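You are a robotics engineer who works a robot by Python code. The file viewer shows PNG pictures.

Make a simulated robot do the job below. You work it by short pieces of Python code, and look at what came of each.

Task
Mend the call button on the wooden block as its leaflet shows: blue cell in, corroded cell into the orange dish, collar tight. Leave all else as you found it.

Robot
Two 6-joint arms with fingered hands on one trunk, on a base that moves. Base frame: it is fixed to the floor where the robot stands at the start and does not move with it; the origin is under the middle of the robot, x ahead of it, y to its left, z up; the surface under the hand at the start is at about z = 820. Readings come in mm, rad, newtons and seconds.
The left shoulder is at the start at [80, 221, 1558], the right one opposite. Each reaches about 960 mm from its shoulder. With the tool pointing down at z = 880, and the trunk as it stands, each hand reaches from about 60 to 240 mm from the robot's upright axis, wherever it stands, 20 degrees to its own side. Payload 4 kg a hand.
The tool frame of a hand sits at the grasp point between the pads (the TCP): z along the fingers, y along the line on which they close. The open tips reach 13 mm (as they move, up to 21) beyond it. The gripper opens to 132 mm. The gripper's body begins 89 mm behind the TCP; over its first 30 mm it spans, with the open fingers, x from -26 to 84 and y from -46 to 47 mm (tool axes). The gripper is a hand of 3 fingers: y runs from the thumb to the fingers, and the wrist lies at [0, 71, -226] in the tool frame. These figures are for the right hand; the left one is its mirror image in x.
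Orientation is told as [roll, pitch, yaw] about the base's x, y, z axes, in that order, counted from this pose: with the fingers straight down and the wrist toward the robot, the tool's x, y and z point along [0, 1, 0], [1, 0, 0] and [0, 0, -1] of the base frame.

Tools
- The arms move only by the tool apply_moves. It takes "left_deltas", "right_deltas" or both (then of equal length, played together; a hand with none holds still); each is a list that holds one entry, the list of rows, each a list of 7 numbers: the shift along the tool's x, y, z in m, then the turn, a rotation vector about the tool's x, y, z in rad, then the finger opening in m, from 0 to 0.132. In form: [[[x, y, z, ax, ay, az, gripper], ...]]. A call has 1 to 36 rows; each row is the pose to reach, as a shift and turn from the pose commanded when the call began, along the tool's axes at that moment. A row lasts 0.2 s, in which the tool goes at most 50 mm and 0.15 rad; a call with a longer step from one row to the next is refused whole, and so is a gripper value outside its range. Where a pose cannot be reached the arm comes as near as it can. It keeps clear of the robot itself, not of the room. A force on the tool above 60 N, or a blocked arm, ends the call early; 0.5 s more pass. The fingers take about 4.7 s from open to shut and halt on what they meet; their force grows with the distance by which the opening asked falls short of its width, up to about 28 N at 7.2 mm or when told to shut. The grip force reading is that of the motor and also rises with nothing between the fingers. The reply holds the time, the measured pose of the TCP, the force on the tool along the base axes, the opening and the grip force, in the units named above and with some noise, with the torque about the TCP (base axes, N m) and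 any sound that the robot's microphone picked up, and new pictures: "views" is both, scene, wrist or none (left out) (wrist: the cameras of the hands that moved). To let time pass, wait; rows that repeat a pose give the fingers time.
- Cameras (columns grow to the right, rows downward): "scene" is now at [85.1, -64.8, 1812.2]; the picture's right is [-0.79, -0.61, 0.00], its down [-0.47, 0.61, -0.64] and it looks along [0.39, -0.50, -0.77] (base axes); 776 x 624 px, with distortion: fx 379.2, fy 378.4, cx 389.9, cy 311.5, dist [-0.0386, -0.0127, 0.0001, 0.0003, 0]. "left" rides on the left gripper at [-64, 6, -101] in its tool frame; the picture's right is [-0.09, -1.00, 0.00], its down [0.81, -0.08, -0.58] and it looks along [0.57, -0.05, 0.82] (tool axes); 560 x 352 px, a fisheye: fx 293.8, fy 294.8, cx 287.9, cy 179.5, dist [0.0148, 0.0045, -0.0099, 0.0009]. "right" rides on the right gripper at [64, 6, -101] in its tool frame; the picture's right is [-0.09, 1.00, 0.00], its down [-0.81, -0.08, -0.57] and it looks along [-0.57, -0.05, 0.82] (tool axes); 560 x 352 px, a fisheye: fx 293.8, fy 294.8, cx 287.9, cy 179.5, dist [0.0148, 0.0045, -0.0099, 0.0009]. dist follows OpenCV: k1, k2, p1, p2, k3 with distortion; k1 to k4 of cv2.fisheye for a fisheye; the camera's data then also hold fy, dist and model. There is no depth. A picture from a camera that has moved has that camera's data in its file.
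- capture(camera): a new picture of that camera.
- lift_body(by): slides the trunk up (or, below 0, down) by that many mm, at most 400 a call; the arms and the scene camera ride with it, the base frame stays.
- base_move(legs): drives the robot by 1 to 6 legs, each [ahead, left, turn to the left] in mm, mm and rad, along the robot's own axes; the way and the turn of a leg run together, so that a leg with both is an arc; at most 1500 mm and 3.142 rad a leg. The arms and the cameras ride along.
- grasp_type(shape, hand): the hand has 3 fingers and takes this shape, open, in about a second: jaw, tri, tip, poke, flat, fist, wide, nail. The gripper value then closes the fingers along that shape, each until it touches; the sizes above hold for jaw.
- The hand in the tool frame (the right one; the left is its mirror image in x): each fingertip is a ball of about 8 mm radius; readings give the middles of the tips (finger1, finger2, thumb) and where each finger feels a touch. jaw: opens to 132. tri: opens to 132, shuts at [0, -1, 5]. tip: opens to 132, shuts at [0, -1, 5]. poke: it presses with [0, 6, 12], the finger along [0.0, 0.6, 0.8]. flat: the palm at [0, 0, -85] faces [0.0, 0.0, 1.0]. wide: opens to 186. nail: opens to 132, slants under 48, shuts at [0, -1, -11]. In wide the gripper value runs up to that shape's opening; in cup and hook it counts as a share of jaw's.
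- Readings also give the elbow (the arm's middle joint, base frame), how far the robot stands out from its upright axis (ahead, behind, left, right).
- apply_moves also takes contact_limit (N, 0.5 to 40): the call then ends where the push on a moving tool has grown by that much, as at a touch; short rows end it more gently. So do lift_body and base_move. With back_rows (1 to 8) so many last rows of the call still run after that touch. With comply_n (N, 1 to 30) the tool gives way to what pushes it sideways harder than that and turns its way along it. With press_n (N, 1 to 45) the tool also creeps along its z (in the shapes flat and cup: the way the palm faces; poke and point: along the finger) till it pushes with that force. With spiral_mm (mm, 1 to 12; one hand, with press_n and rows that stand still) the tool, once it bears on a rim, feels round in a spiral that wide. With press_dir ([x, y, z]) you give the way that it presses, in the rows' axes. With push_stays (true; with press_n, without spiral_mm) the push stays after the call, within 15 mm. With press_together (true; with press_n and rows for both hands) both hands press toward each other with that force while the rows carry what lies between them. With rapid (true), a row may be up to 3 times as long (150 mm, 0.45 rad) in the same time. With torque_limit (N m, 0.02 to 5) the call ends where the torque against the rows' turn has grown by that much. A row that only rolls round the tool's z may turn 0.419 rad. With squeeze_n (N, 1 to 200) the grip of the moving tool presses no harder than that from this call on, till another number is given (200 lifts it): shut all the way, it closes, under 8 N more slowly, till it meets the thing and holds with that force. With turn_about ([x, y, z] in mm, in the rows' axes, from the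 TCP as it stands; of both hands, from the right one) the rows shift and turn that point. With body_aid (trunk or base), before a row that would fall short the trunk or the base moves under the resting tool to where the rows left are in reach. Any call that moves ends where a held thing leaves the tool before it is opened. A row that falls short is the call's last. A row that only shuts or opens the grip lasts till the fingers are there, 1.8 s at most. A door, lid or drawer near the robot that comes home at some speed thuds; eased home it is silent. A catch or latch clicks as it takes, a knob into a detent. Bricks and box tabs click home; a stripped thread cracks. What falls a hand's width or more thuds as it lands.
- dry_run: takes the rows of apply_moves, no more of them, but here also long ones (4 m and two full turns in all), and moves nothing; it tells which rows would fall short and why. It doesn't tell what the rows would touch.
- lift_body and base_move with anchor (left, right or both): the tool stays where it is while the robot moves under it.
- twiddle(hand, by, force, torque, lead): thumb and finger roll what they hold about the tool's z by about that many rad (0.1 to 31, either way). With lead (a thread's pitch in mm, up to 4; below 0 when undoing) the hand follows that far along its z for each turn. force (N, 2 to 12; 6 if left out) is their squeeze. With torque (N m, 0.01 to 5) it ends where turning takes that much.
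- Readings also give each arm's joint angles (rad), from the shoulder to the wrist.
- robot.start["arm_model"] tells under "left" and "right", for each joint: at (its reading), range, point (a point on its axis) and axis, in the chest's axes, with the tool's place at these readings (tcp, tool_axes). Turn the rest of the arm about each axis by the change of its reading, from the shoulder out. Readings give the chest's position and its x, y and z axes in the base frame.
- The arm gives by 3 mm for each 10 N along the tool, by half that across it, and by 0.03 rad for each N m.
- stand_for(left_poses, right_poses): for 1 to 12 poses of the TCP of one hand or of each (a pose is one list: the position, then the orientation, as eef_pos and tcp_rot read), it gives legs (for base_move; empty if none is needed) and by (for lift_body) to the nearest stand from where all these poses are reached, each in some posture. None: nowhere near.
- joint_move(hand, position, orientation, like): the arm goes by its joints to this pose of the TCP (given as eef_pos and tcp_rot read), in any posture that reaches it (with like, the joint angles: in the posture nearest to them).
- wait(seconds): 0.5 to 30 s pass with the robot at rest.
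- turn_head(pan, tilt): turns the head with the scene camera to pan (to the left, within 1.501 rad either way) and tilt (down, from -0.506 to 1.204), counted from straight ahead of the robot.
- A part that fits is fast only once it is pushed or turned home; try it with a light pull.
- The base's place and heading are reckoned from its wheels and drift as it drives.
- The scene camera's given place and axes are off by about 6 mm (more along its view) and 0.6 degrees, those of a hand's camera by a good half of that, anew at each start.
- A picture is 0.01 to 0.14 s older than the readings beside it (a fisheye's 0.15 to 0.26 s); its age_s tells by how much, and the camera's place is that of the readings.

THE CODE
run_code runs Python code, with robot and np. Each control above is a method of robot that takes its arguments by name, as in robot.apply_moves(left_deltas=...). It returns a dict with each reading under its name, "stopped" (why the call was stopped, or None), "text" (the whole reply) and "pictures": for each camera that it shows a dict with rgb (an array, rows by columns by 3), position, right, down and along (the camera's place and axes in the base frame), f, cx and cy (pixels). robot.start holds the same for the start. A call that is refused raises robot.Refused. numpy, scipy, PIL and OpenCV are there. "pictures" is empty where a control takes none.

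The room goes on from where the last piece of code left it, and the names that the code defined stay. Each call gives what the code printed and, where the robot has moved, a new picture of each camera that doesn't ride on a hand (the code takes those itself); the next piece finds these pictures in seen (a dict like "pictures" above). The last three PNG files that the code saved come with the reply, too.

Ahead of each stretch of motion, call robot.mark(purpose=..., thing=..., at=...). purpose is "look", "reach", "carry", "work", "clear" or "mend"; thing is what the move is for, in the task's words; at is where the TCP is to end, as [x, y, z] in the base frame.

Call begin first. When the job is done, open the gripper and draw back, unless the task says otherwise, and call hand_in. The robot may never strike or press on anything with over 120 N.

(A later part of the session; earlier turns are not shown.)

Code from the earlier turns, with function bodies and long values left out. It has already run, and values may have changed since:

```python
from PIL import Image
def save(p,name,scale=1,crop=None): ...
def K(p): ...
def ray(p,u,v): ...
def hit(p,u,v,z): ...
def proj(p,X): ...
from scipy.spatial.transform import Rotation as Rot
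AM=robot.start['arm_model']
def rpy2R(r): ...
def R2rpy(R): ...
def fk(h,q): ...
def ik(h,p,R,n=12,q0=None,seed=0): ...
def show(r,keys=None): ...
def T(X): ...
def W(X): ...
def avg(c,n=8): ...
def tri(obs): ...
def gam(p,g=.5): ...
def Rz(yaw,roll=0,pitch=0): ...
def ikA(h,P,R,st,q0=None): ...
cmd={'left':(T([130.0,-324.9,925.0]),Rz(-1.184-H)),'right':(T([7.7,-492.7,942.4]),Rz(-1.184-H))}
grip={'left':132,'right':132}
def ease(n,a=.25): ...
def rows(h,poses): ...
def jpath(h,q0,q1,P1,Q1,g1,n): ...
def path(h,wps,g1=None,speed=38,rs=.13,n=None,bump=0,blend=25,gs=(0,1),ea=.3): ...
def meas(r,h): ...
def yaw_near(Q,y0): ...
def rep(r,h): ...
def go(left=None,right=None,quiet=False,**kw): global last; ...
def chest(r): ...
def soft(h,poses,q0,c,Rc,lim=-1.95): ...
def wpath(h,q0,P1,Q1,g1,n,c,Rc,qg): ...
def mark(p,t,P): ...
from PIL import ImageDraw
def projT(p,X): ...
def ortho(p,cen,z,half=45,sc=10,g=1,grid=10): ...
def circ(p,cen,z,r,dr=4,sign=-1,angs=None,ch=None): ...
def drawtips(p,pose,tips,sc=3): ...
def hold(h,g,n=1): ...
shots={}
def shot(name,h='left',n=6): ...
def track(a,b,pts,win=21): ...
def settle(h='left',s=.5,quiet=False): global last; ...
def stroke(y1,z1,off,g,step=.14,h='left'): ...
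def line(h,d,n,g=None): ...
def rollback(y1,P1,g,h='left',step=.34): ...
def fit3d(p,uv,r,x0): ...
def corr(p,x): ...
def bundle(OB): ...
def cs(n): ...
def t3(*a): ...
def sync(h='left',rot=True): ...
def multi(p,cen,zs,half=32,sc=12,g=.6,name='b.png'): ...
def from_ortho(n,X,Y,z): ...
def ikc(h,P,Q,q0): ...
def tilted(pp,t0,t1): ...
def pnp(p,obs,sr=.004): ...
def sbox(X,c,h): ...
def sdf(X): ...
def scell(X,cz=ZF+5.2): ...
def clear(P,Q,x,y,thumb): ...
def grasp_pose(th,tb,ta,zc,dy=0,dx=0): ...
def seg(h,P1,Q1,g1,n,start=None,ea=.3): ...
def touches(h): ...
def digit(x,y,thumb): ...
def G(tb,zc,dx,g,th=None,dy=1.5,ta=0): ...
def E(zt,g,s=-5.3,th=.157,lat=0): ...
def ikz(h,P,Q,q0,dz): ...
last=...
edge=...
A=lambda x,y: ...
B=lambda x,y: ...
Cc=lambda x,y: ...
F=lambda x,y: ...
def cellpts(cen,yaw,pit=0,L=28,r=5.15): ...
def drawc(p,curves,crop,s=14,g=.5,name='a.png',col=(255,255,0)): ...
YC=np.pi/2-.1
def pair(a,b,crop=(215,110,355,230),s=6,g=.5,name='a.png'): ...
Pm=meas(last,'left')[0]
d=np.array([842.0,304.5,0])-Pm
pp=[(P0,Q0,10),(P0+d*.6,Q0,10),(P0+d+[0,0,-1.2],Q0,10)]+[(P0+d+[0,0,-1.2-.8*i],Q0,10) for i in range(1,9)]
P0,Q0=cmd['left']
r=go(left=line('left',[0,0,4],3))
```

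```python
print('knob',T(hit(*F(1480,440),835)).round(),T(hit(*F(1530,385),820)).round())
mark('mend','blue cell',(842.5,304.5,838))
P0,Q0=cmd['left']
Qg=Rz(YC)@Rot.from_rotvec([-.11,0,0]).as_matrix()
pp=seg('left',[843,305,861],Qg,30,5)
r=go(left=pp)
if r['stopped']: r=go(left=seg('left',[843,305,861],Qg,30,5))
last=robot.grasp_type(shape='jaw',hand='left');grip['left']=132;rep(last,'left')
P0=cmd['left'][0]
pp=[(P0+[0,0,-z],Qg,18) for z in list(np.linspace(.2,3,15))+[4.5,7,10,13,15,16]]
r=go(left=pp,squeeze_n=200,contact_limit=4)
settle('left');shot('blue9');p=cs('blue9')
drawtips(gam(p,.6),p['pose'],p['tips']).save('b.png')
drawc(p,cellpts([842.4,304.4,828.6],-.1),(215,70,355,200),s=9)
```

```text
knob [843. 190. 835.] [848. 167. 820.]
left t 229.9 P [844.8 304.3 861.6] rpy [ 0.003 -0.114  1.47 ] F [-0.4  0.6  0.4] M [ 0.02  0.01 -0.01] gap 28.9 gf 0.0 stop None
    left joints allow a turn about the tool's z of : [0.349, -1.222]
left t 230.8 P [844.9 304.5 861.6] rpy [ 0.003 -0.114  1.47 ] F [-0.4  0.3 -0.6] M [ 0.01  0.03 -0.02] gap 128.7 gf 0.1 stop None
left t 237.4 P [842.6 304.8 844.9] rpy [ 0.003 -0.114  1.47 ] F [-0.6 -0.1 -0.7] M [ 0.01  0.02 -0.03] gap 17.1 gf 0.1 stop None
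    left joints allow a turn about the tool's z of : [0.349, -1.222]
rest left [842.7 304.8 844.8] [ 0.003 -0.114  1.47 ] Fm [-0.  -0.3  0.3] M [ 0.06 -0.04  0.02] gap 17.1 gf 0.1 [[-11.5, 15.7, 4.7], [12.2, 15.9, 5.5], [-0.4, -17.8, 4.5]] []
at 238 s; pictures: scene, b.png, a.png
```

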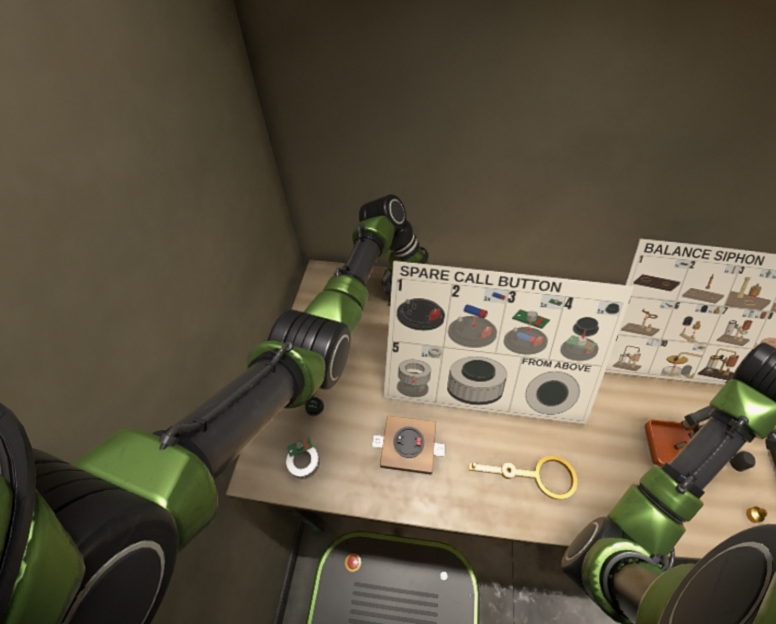

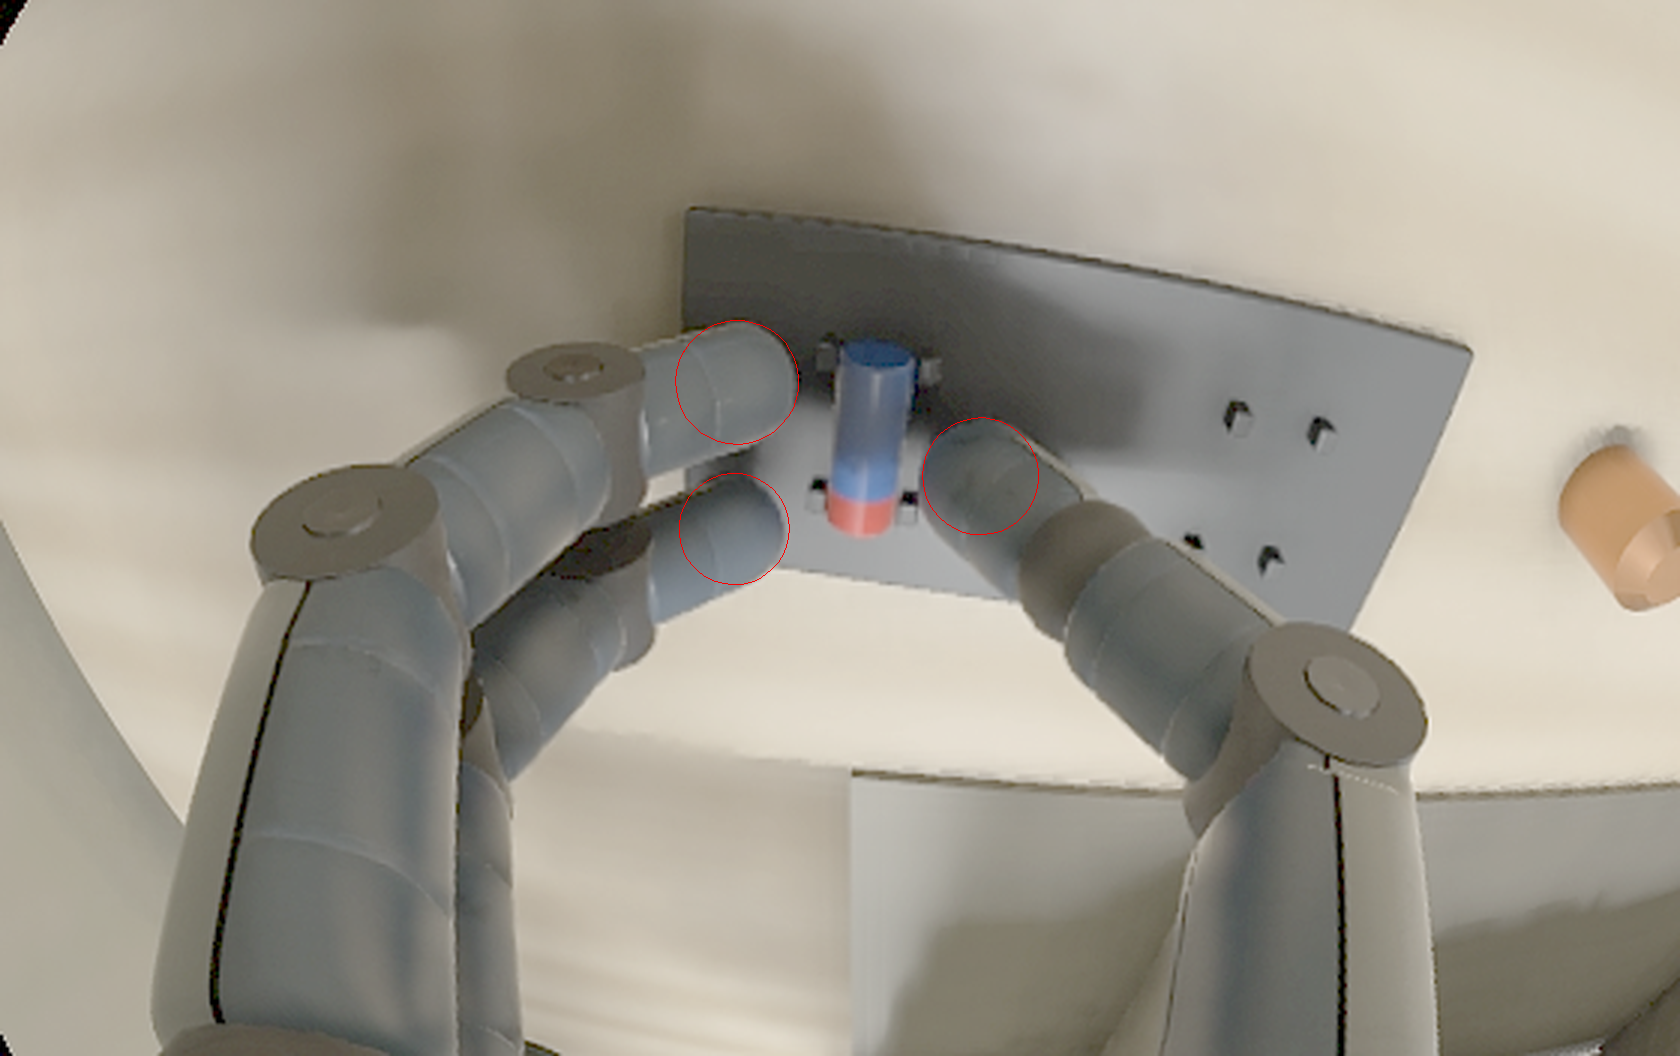

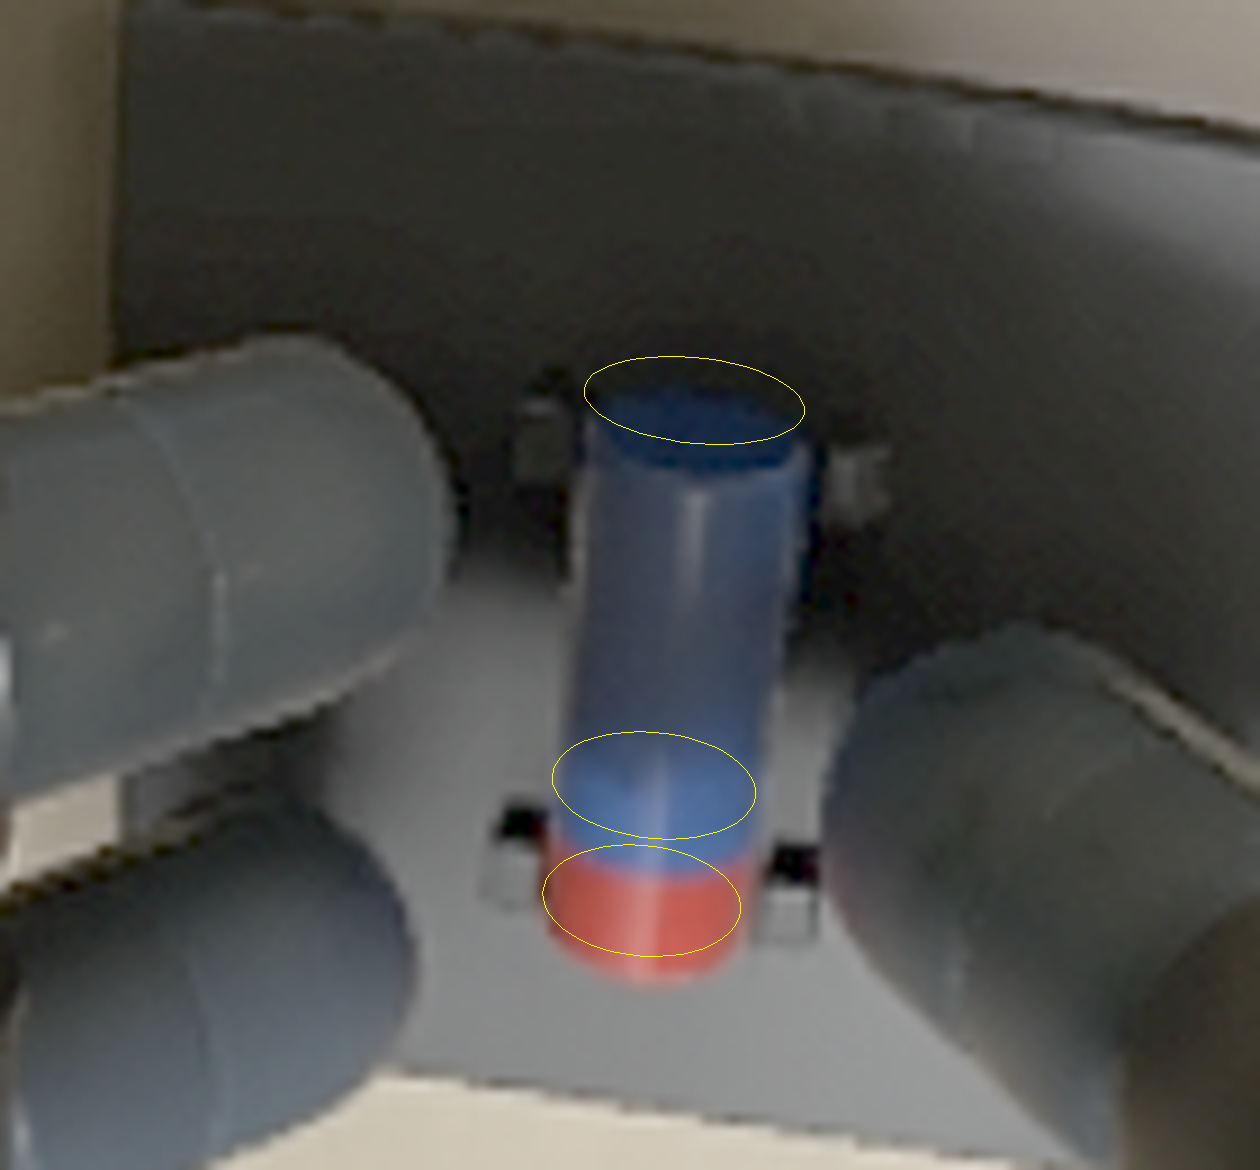

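```python
P0=cmd['left'][0]
pp=[(P0+[-.6,0,-1.8],Qg,18),(P0+[-1,0,-3.6],Qg,18)]+[(P0+[-1,0,-3.6-.8*i],Qg,18) for i in range(1,8)]
r=go(left=pp,contact_limit=1.6,squeeze_n=5)
shot('blue10',n=3)
if r['stopped']:
    r=go(left=hold('left',0,3),squeeze_n=5)
settle('left');shot('blue11');pair('blue10','blue11',crop=(215,90,355,210))
```

```text
left t 239.6 P [842.2 303.1 840.4] rpy [ 0.003 -0.114  1.47 ] F [-0.3  0.6  1.2] M [-0.05 -0.02 -0.01] gap 17.9 gf 0.1 stop stopped in row 6 (left hand): the force on the tool changed by as much as was asked; the commanded pose now lies on the row's line, as far along as the tool got
    left_touch : [None, None, [-4.3, -18.4, 14.8]]
    left joints allow a turn about the tool's z of : [0.349, -1.222]
    stopped in row 6 (left hand) : the force on the tool changed by as much as was asked; the commanded pose now lies on the row's line, as far along as the tool got
left t 241.2 P [843.  303.4 841.8] rpy [ 0.003 -0.114  1.47 ] F [0.1 0.2 3.1] M [-0.04 -0.    0.03] gap 0.9 gf 5.1 stop None
    left_mean force : [0.27, -0.07, 1.54]
    left_touch : [[-10.9, 4.6, 12.0], [12.6, 4.6, 11.7], [0.5, -4.1, 8.6]]
    right_mean force : [0.07, 0.1, -0.1]
    left joints allow a turn about the tool's z of : [0.349, -1.222]
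rest left [843.  303.5 841.7] [ 0.003 -0.114  1.47 ] Fm [-0.1 -0.   3.1] M [-0.02 -0.   -0.02] gap 1.0 gf 5.2 [[-12.8, 7.6, 4.7], [11.9, 7.9, 5.5], [-0.1, -9.1, 3.5]] [('left_touch', [[-12.2, 6.0, 11.9], [12.2, 4.7, 11.5], [-0.4, -5.0, 9.1]])]
at 242 s; pictures: scene, a.png
```

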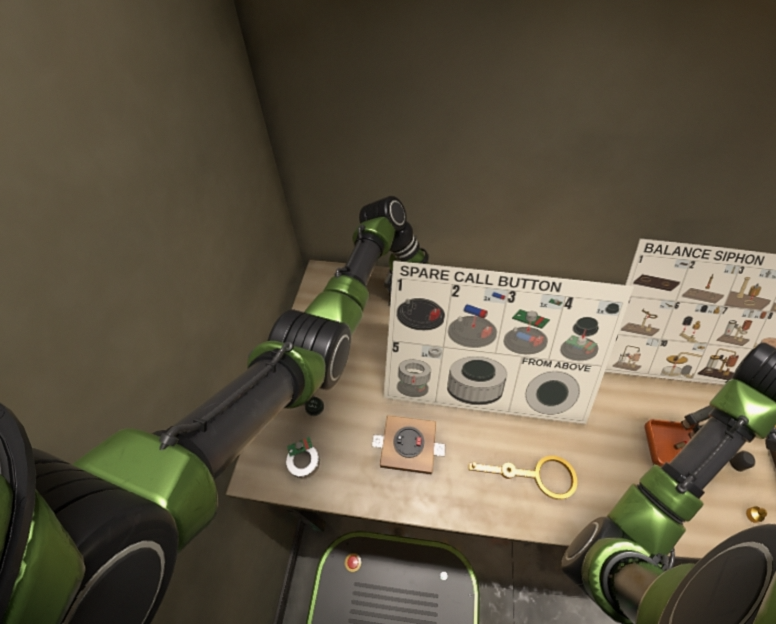

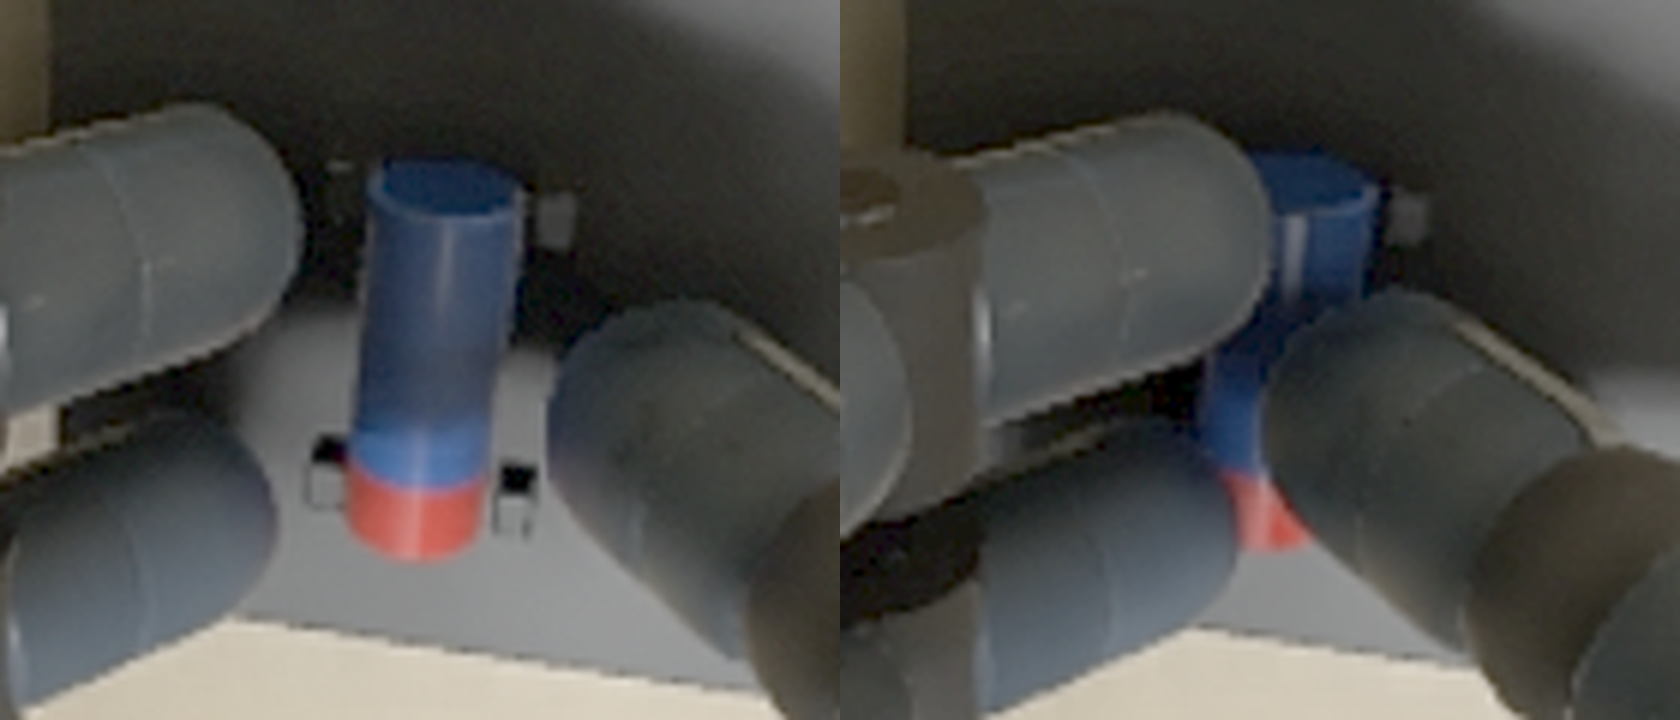

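```python
ax=np.array([np.cos(-.1),np.sin(-.1),0])
mark('mend','blue cell',(836,304.5,838))
r=go(left=line('left',-7*ax+[0,0,-.5],4),contact_limit=8)
shot('blue12',n=3)
P0=cmd['left'][0];Qv=Rz(YC)
r=go(left=hold('left',18,2)+seg('left',P0+[0,.8,.5],Qv,18,4,start=(P0,cmd['left'][1],18)))
settle('left');shot('blue13');pair('blue12','blue13',crop=(215,90,355,210))
p=cs('blue13');multi(p,(838,304),[828.7,833.8],half=30,sc=12,g=.5)
```

```text
left t 243.0 P [836.3 304.9 842.5] rpy [ 0.003 -0.113  1.471] F [ 0.3 -0.   5.6] M [ 0.03 -0.   -0.01] gap 1.3 gf 5.1 stop None
    left_touch : [[-12.0, 2.3, 9.3], [11.4, 1.3, 10.2], [0.2, -3.7, 9.2]]
    left joints allow a turn about the tool's z of : [0.524, -1.222]
left t 246.4 P [834.8 303.8 842.1] rpy [-0.002  0.004  1.471] F [-0.3  0.5 -0.1] M [0.   0.01 0.02] gap 17.8 gf 0.0 stop None
    left joints allow a turn about the tool's z of : [0.524, -1.222]
rest left [834.7 304.  842. ] [-0.003  0.007  1.471] Fm [ 0.1 -0.1  0.1] M [ 0.    0.   -0.01] gap 17.8 gf 0.0 [[-11.6, 17.6, 4.4], [11.9, 16.7, 5.0], [0.6, -17.1, 3.7]] []
at 247 s; pictures: scene, a.png, b.png
```

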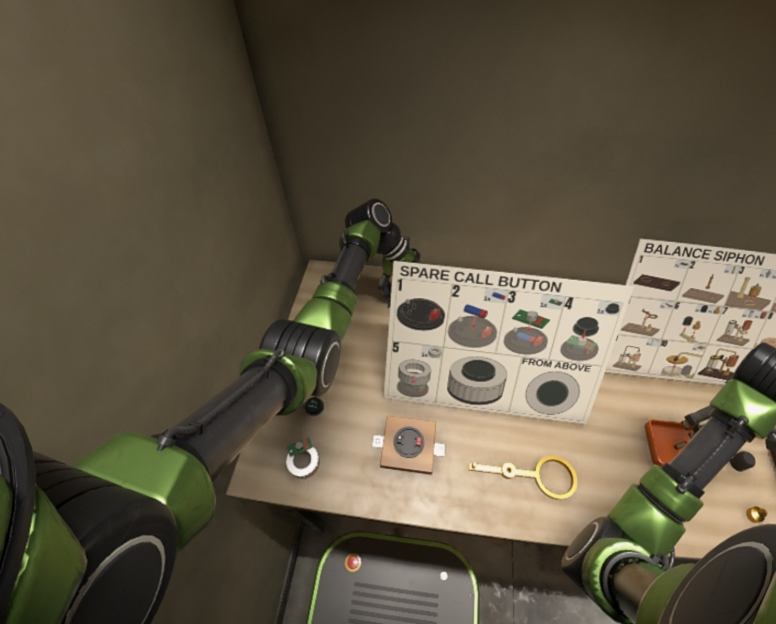

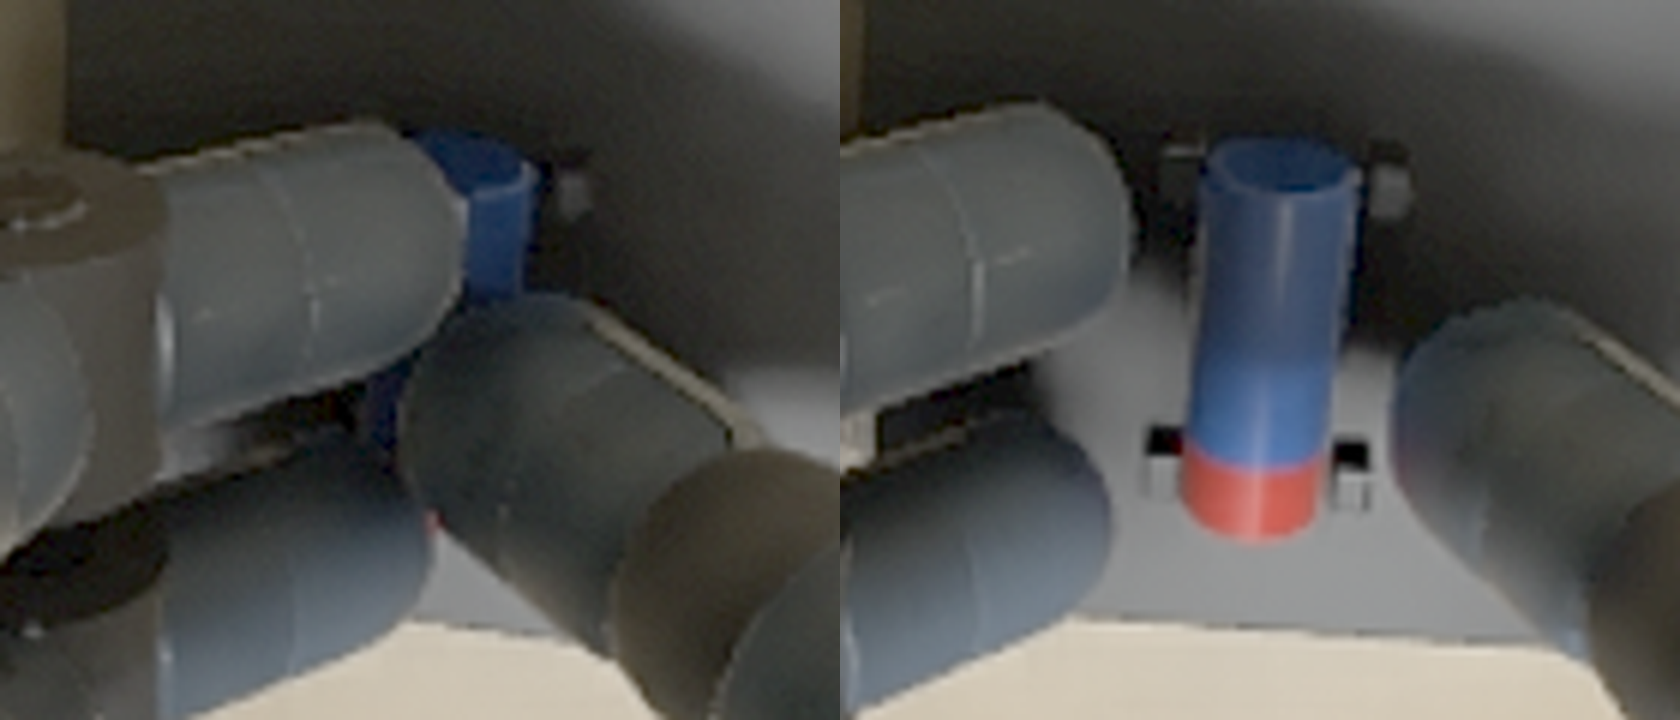

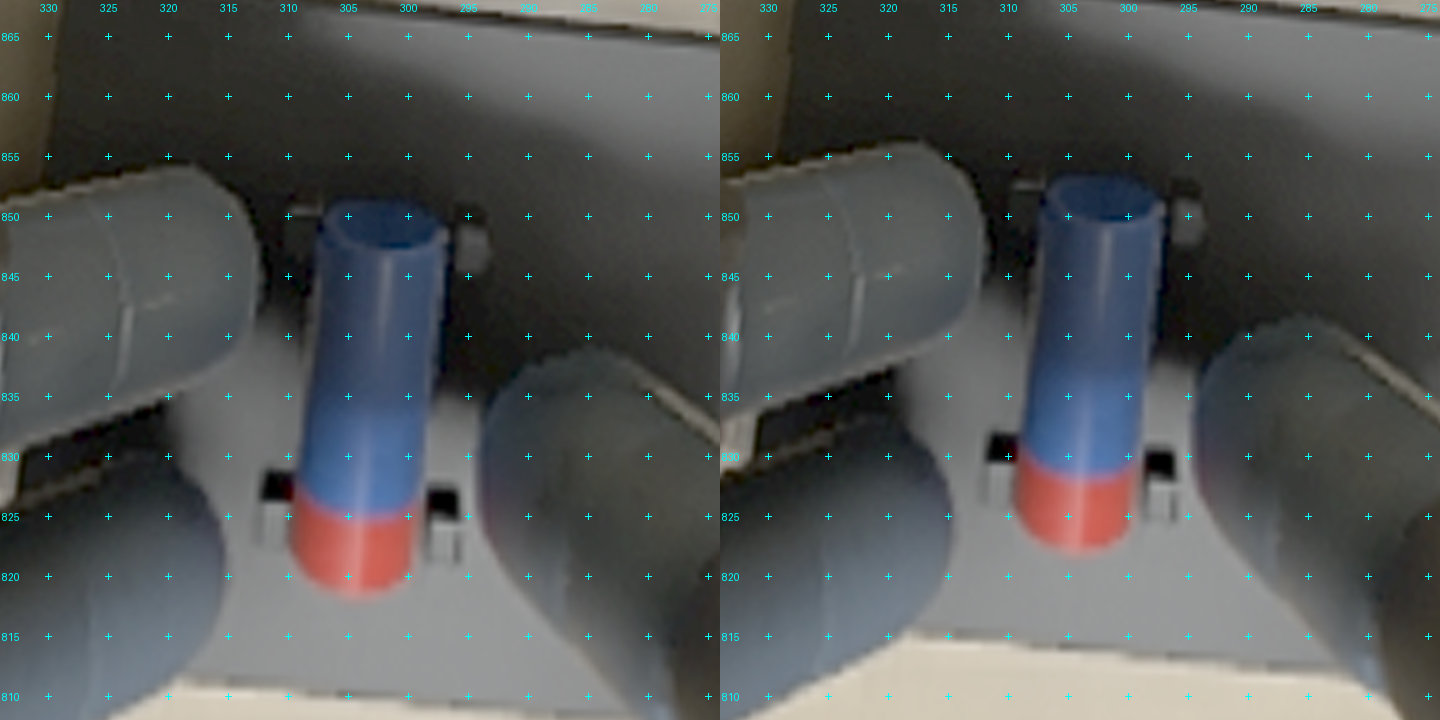

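```python
Qg=Rz(YC+.01)@Rot.from_rotvec([-.06,0,0]).as_matrix()
Pm=meas(last,'left')[0];P0=cmd['left'][0];tg=np.array([836.0,303.4,839.6])
pp=seg('left',P0+tg-Pm,Qg,14,4)
r=go(left=pp,quiet=False)
r=go(left=hold('left',14,3),press_n=5)
shot('blue14',n=3)
r=go(left=hold('left',0,2),squeeze_n=4,press_n=5)
shot('blue15');pair('blue14','blue15',crop=(215,90,355,210));print(last['left_fingertips'])
```

```text
left t 248.3 P [836.4 306.9 839.3] rpy [-0.005 -0.055  1.478] F [-0.3  1.   1.9] M [-0.06  0.04  0.01] gap 13.5 gf 0.0 stop None
    left_touch : [None, None, [0.3, -16.5, 13.8]]
    left joints allow a turn about the tool's z of : [0.524, -1.222]
left t 249.5 P [836.5 306.9 838.9] rpy [-0.003 -0.051  1.478] F [-0.3  1.2  4.1] M [-0.03  0.03  0.02] gap 16.0 gf 0.1 stop None
    left_mean force : [0.27, 0.79, 4.35]
    left_touch : [None, None, [1.1, -16.9, 13.9]]
    right_mean force : [0.04, 0.4, 0.0]
    left joints allow a turn about the tool's z of : [0.524, -1.222]
left t 250.8 P [836.6 306.5 839.6] rpy [-0.006 -0.054  1.478] F [0.4 0.3 6.6] M [ 0.02 -0.04  0.  ] gap 6.7 gf 3.5 stop None
    left_mean force : [-0.3, 0.15, 4.35]
    left_touch : [[-10.9, 7.0, 11.2], [12.7, 7.5, 10.6], [0.3, -4.8, 6.9]]
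    right_mean force : [0.02, -0.2, -0.21]
    left joints allow a turn about the tool's z of : [0.349, -1.222]
[[-11.7, 10.1, 5.3], [11.8, 10.2, 4.7], [0.4, -11.0, 3.4]]
at 251 s; pictures: scene, a.png
```

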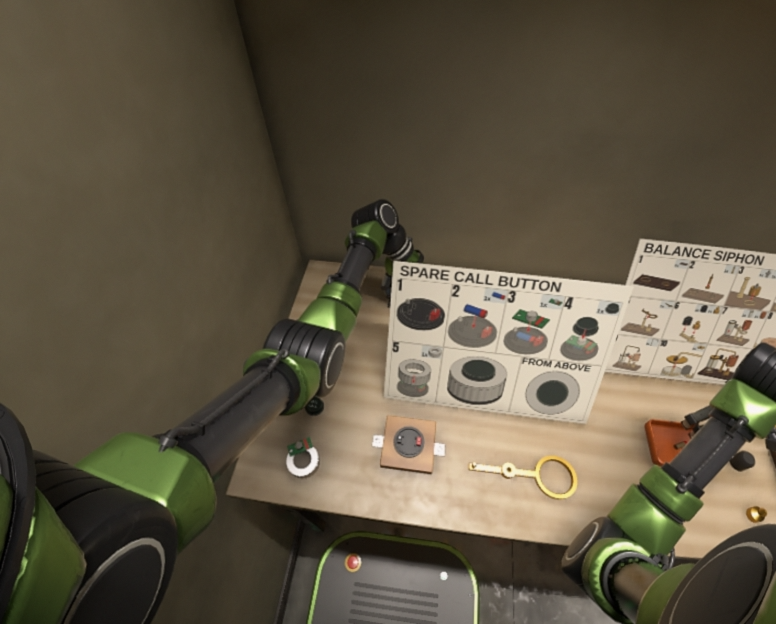

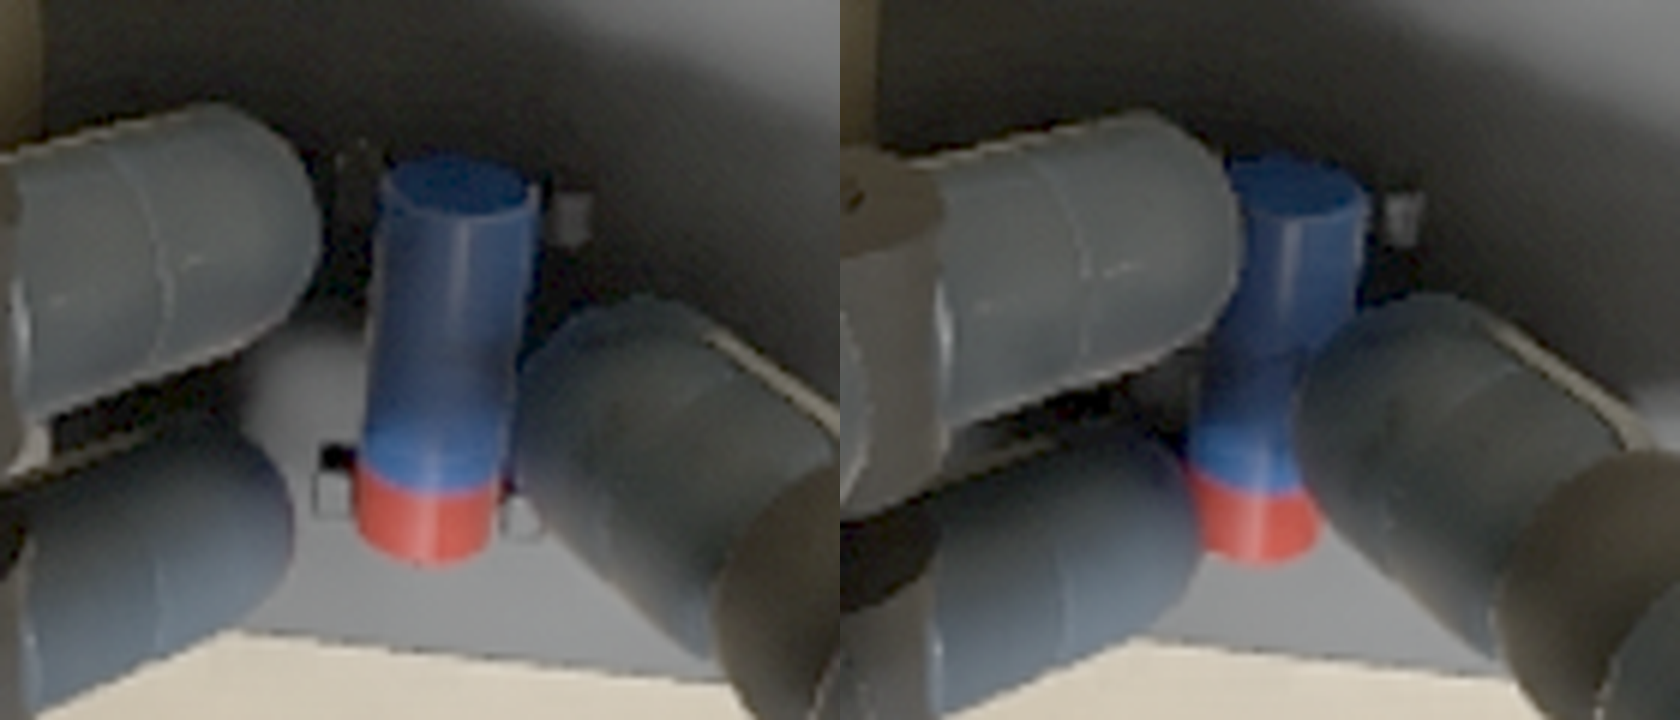

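```python
mark('carry','blue cell',(474.5,247.5,851))
r=go(left=line('left',[0,0,6],5))
shot('blue16',n=3);print(last['left_fingertips'])
settle('left');shot('blue17');pair('blue15','blue17',crop=(215,90,355,210))
```

```text
left t 252.4 P [836.  305.  842.8] rpy [-0.004 -0.054  1.477] F [ 0.5 -0.5  1.5] M [-0.01 -0.02  0.  ] gap 3.7 gf 3.6 stop None
    left_touch : [[-10.5, 2.5, 10.1], None, [0.6, -3.5, 10.1]]
    left joints allow a turn about the tool's z of : [0.524, -1.222]
[[-12.6, 6.6, 3.8], [11.7, 8.3, 4.1], [-0.1, -8.7, 3.1]]
rest left [836.1 304.9 843. ] [-0.004 -0.054  1.477] Fm [-0.5 -0.7  1.1] M [-0.02 -0.02  0.02] gap 2.1 gf 3.9 [[-11.9, 6.0, 4.0], [11.7, 8.3, 4.1], [0.1, -7.2, 2.6]] [('left_touch', [[-10.9, 2.6, 10.3], None, [0.4, -3.9, 8.5]])]
at 253 s; pictures: scene, a.png
```

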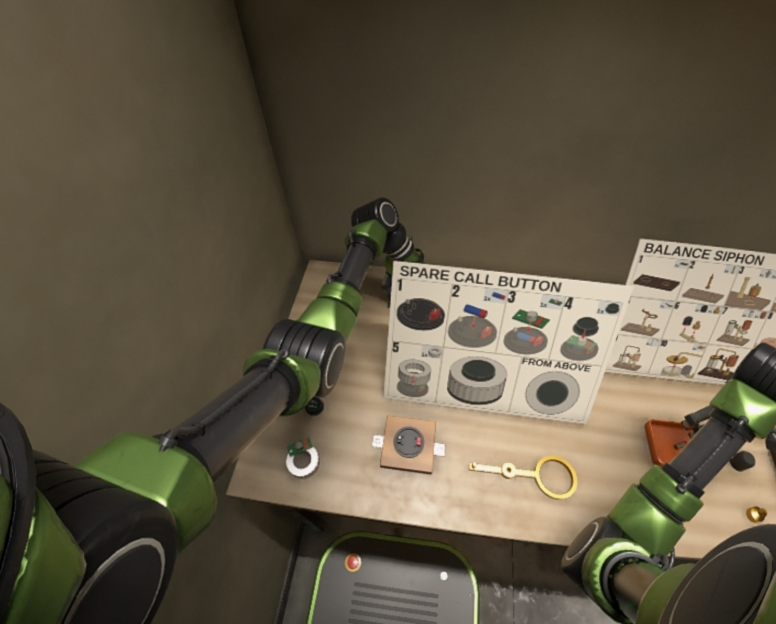

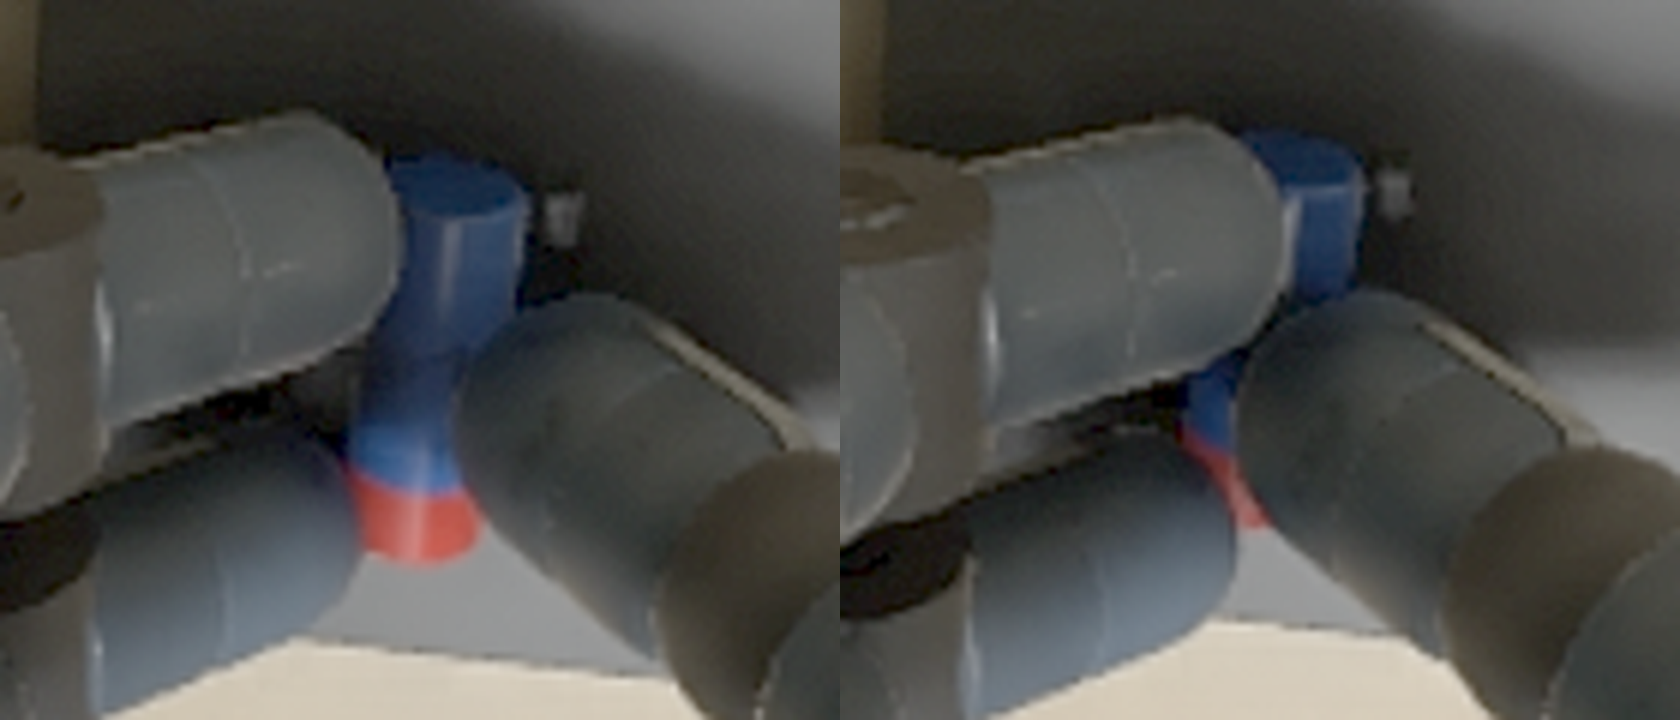

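```python
print(last['text'])
print(AM['left']['range'])
c,Rc=chest(last);print(c)
q0=np.array(last['left_joint angles'])
def armclr(q,cc):
    pts=cc+fk('left',q)[2]@Rc.T;ch=pts[[3,4,5,6]]
    return np.round([min(np.linalg.norm(a+(b-a)*s-edge,axis=1).min() for s in np.linspace(0,1,30)) for a,b in zip(ch,ch[1:])]),pts[5].round(),pts[3].round()
for dx,dy,dz in[(0,0,0),(0,0,-100),(0,0,-200),(30,0,0),(45,0,0),(60,0,0),(80,0,0),(60,30,0),(100,0,100),(150,0,200),(200,0,262)]:
  for lean in(0,-.15):
    P=np.array([838,310,829.3]);Q=Rot.from_rotvec([lean,0,0]).as_matrix()@Rz(0.0);cc=c+[dx,dy,dz]
    s=ik('left',Rc.T@(P-cc),Rc.T@Q,n=1,q0=[-.2,1,0,.5,0,-2,0])
    print(dx,dy,dz,lean,(s[0].round(2),*armclr(s[0],cc)) if s else None)
```

```text
t: 252.9
left_eef_pos: [597.8, -659.3, 843.0]
left_tcp_rot: [-0.004, -0.054, 0.293]
left_wrist_force: [0.0, -0.4, 2.1]
left_mean force: [-0.85, 0.16, 1.07]
left_ft_torque: [-0.03, 0.01, 0.02]
left_finger_gap: 2.1
left_finger_force: 3.9
left_shape: jaw
left_fingertips: [[-11.9, 6.0, 4.0], [11.7, 8.3, 4.1], [0.1, -7.2, 2.6]]
left_touch: [[-10.9, 2.6, 10.3], -, [0.4, -3.9, 8.5]]
left_joint angles: [-0.157, 0.794, 0.0, 0.845, 0.644, -1.588, 1.653]
left_elbow: [571.6, -305.9, 1089.4]
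right_eef_pos: [-67.7, -613.5, 903.5]
right_tcp_rot: [0.012, -0.057, 0.722]
right_wrist_force: [-0.7, 0.0, -1.2]
right_mean force: [0.23, 0.3, -0.04]
right_ft_torque: [0.02, 0.0, 0.0]
right_finger_gap: 31.8
right_finger_force: 0.0
right_shape: nail
right_fingertips: [[11.5, 23.3, -10.5], [-11.6, 23.1, -11.6], [0.5, -24.9, -12.6]]
right_joint angles: [0.695, 0.182, 0.0, 2.025, -0.326, -1.641, -2.712]
right_elbow: [62.4, -291.3, 962.2]
trunk travel left (down, up): [-577.0, 263.0]
robot x, y, heading: [270.4, -30.0, -1.173]
stands out: [797.0, 290.0, 301.0, 615.0]
chest position: [267.8, -32.8, 1323.4]
chest axes: [[0.3856, -0.9227, -0.0027], [0.9227, 0.3856, 0.001], [0.0001, -0.0029, 1.0]]
head pan, tilt: [0.12, 0.922]
[[-1.8675, 1.8675], [-1.15192, 2.16421], [0.0, 0.0], [0.03491, 2.56563], [-2.86234, 2.86234], [-2.00713, 2.00713], [-3.00197, 3.00197]]
[ 131.397  235.643 1323.4  ]
0 0 0 0 None
0 0 0 -0.15 None
0 0 -100 0 None
0 0 -100 -0.15 None
0 0 -200 0 None
0 0 -200 -0.15 None
30 0 0 0 None
30 0 0 -0.15 None
45 0 0 0 None
45 0 0 -0.15 (array([-0.18,  1.08,  0.  ,  0.21,  0.24, -1.96,  0.13]), array([ 93.,  73., 163.]), array([ 908.,  344., 1053.]), array([ 593.,  399., 1182.]))
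60 0 0 0 None
60 0 0 -0.15 None
80 0 0 0 None
80 0 0 -0.15 None
60 30 0 0 (array([-0.28,  1.06,  0.  ,  0.28,  0.19, -2.01,  0.29]), array([ 79.,  56., 160.]), array([ 909.,  310., 1055.]), array([ 597.,  396., 1172.]))
60 30 0 -0.15 None
100 0 100 0 None
100 0 100 -0.15 (array([-0.2 ,  0.85,  0.  ,  0.38,  0.25, -1.89,  0.13]), array([100.,  79., 163.]), array([ 909.,  344., 1052.]), array([ 605.,  401., 1204.]))
150 0 200 0 None
150 0 200 -0.15 None
200 0 262 0 None
200 0 262 -0.15 None
at 253 s; pictures: none, as the robot has not moved
```

```python
print(list(shots.keys()))
sc0=robot.start['pictures']['scene']
names=[k for k,v in globals().items() if isinstance(v,dict) and 'rgb' in v and getattr(v['rgb'],'shape',(0,0))[1]==776]
print([(k,T(globals()[k]['position']).round()) for k in names])
def ov(p,name):
    im=Image.fromarray(gam(p,.55)['rgb']).resize((1552,1248),Image.LANCZOS);d=ImageDraw.Draw(im)
    for z,col in((0,(255,255,0)),(300,(0,255,255))):
        for X in(421,490):
            uv=projT(p,np.c_[np.full(30,X),np.linspace(-30,510,30),np.full(30,z)])*2;d.line([tuple(x) for x in uv],fill=col)
    im.save(name)
ov(sc0,'a.png');pn=avg('scene');ov(pn,'b.png')
print('table edge',T(hit(pn,227,494,820)).round(),T(hit(pn,520,540,820)).round())
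```

```text
['hover0', 'collar0', 'collar1', 'collar2', 'collar3', 'r3', 'collar4', 'collar5', 'r4', 'collar6', 'r5', 'collar7', 'r6', 'collar8', 'collar9', 'r7', 'cap0', 'cap1', 'r8', 'cap2', 'r9', 'cap3', 'r10', 'board0', 'cap4', 'board1', 'r11', 'board2', 'r12', 'board3', 'board4', 'board5', 'r13', 'board6', 'r14', 'board7', 'r15', 'board8', 'board9', 'r16', 'board10', 'r17', 'board11', 'board12', 'cell0', 'l0', 'cell1', 'cell2', 'cell3', 'cell4', 'cell5', 'cell6', 'cell7', 'cell8', 'cell9', 'cell10', 'cell11', 'cell12', 'cell13', 'cell14', 'cell15', 'dish0', 'dish1', 'dish2', 'blue0', 'blue1', 'blue2', 'blue3', 'blue4', 'blue5', 'blue6', 'blue7', 'blue8', 'blue9', 'blue10', 'blue11', 'blue12', 'blue13', 'blue14', 'blue15', 'blue16', 'blue17']
[('S0', array([  92.,   54., 1812.])), ('S1', array([ -28.,   50., 1809.])), ('S2', array([ 244.,  252., 1836.])), ('S3', array([ 237.,  247., 1836.])), ('S4', array([ 238.,  247., 1836.])), ('S5', array([ 240.,  247., 1836.])), ('ps', array([ 240.,  247., 1575.])), ('sc0', array([  92.,   54., 1812.]))]
table edge [346. 566. 820.] [340.  32. 820.]
at 253 s; pictures: a.png, b.png
```

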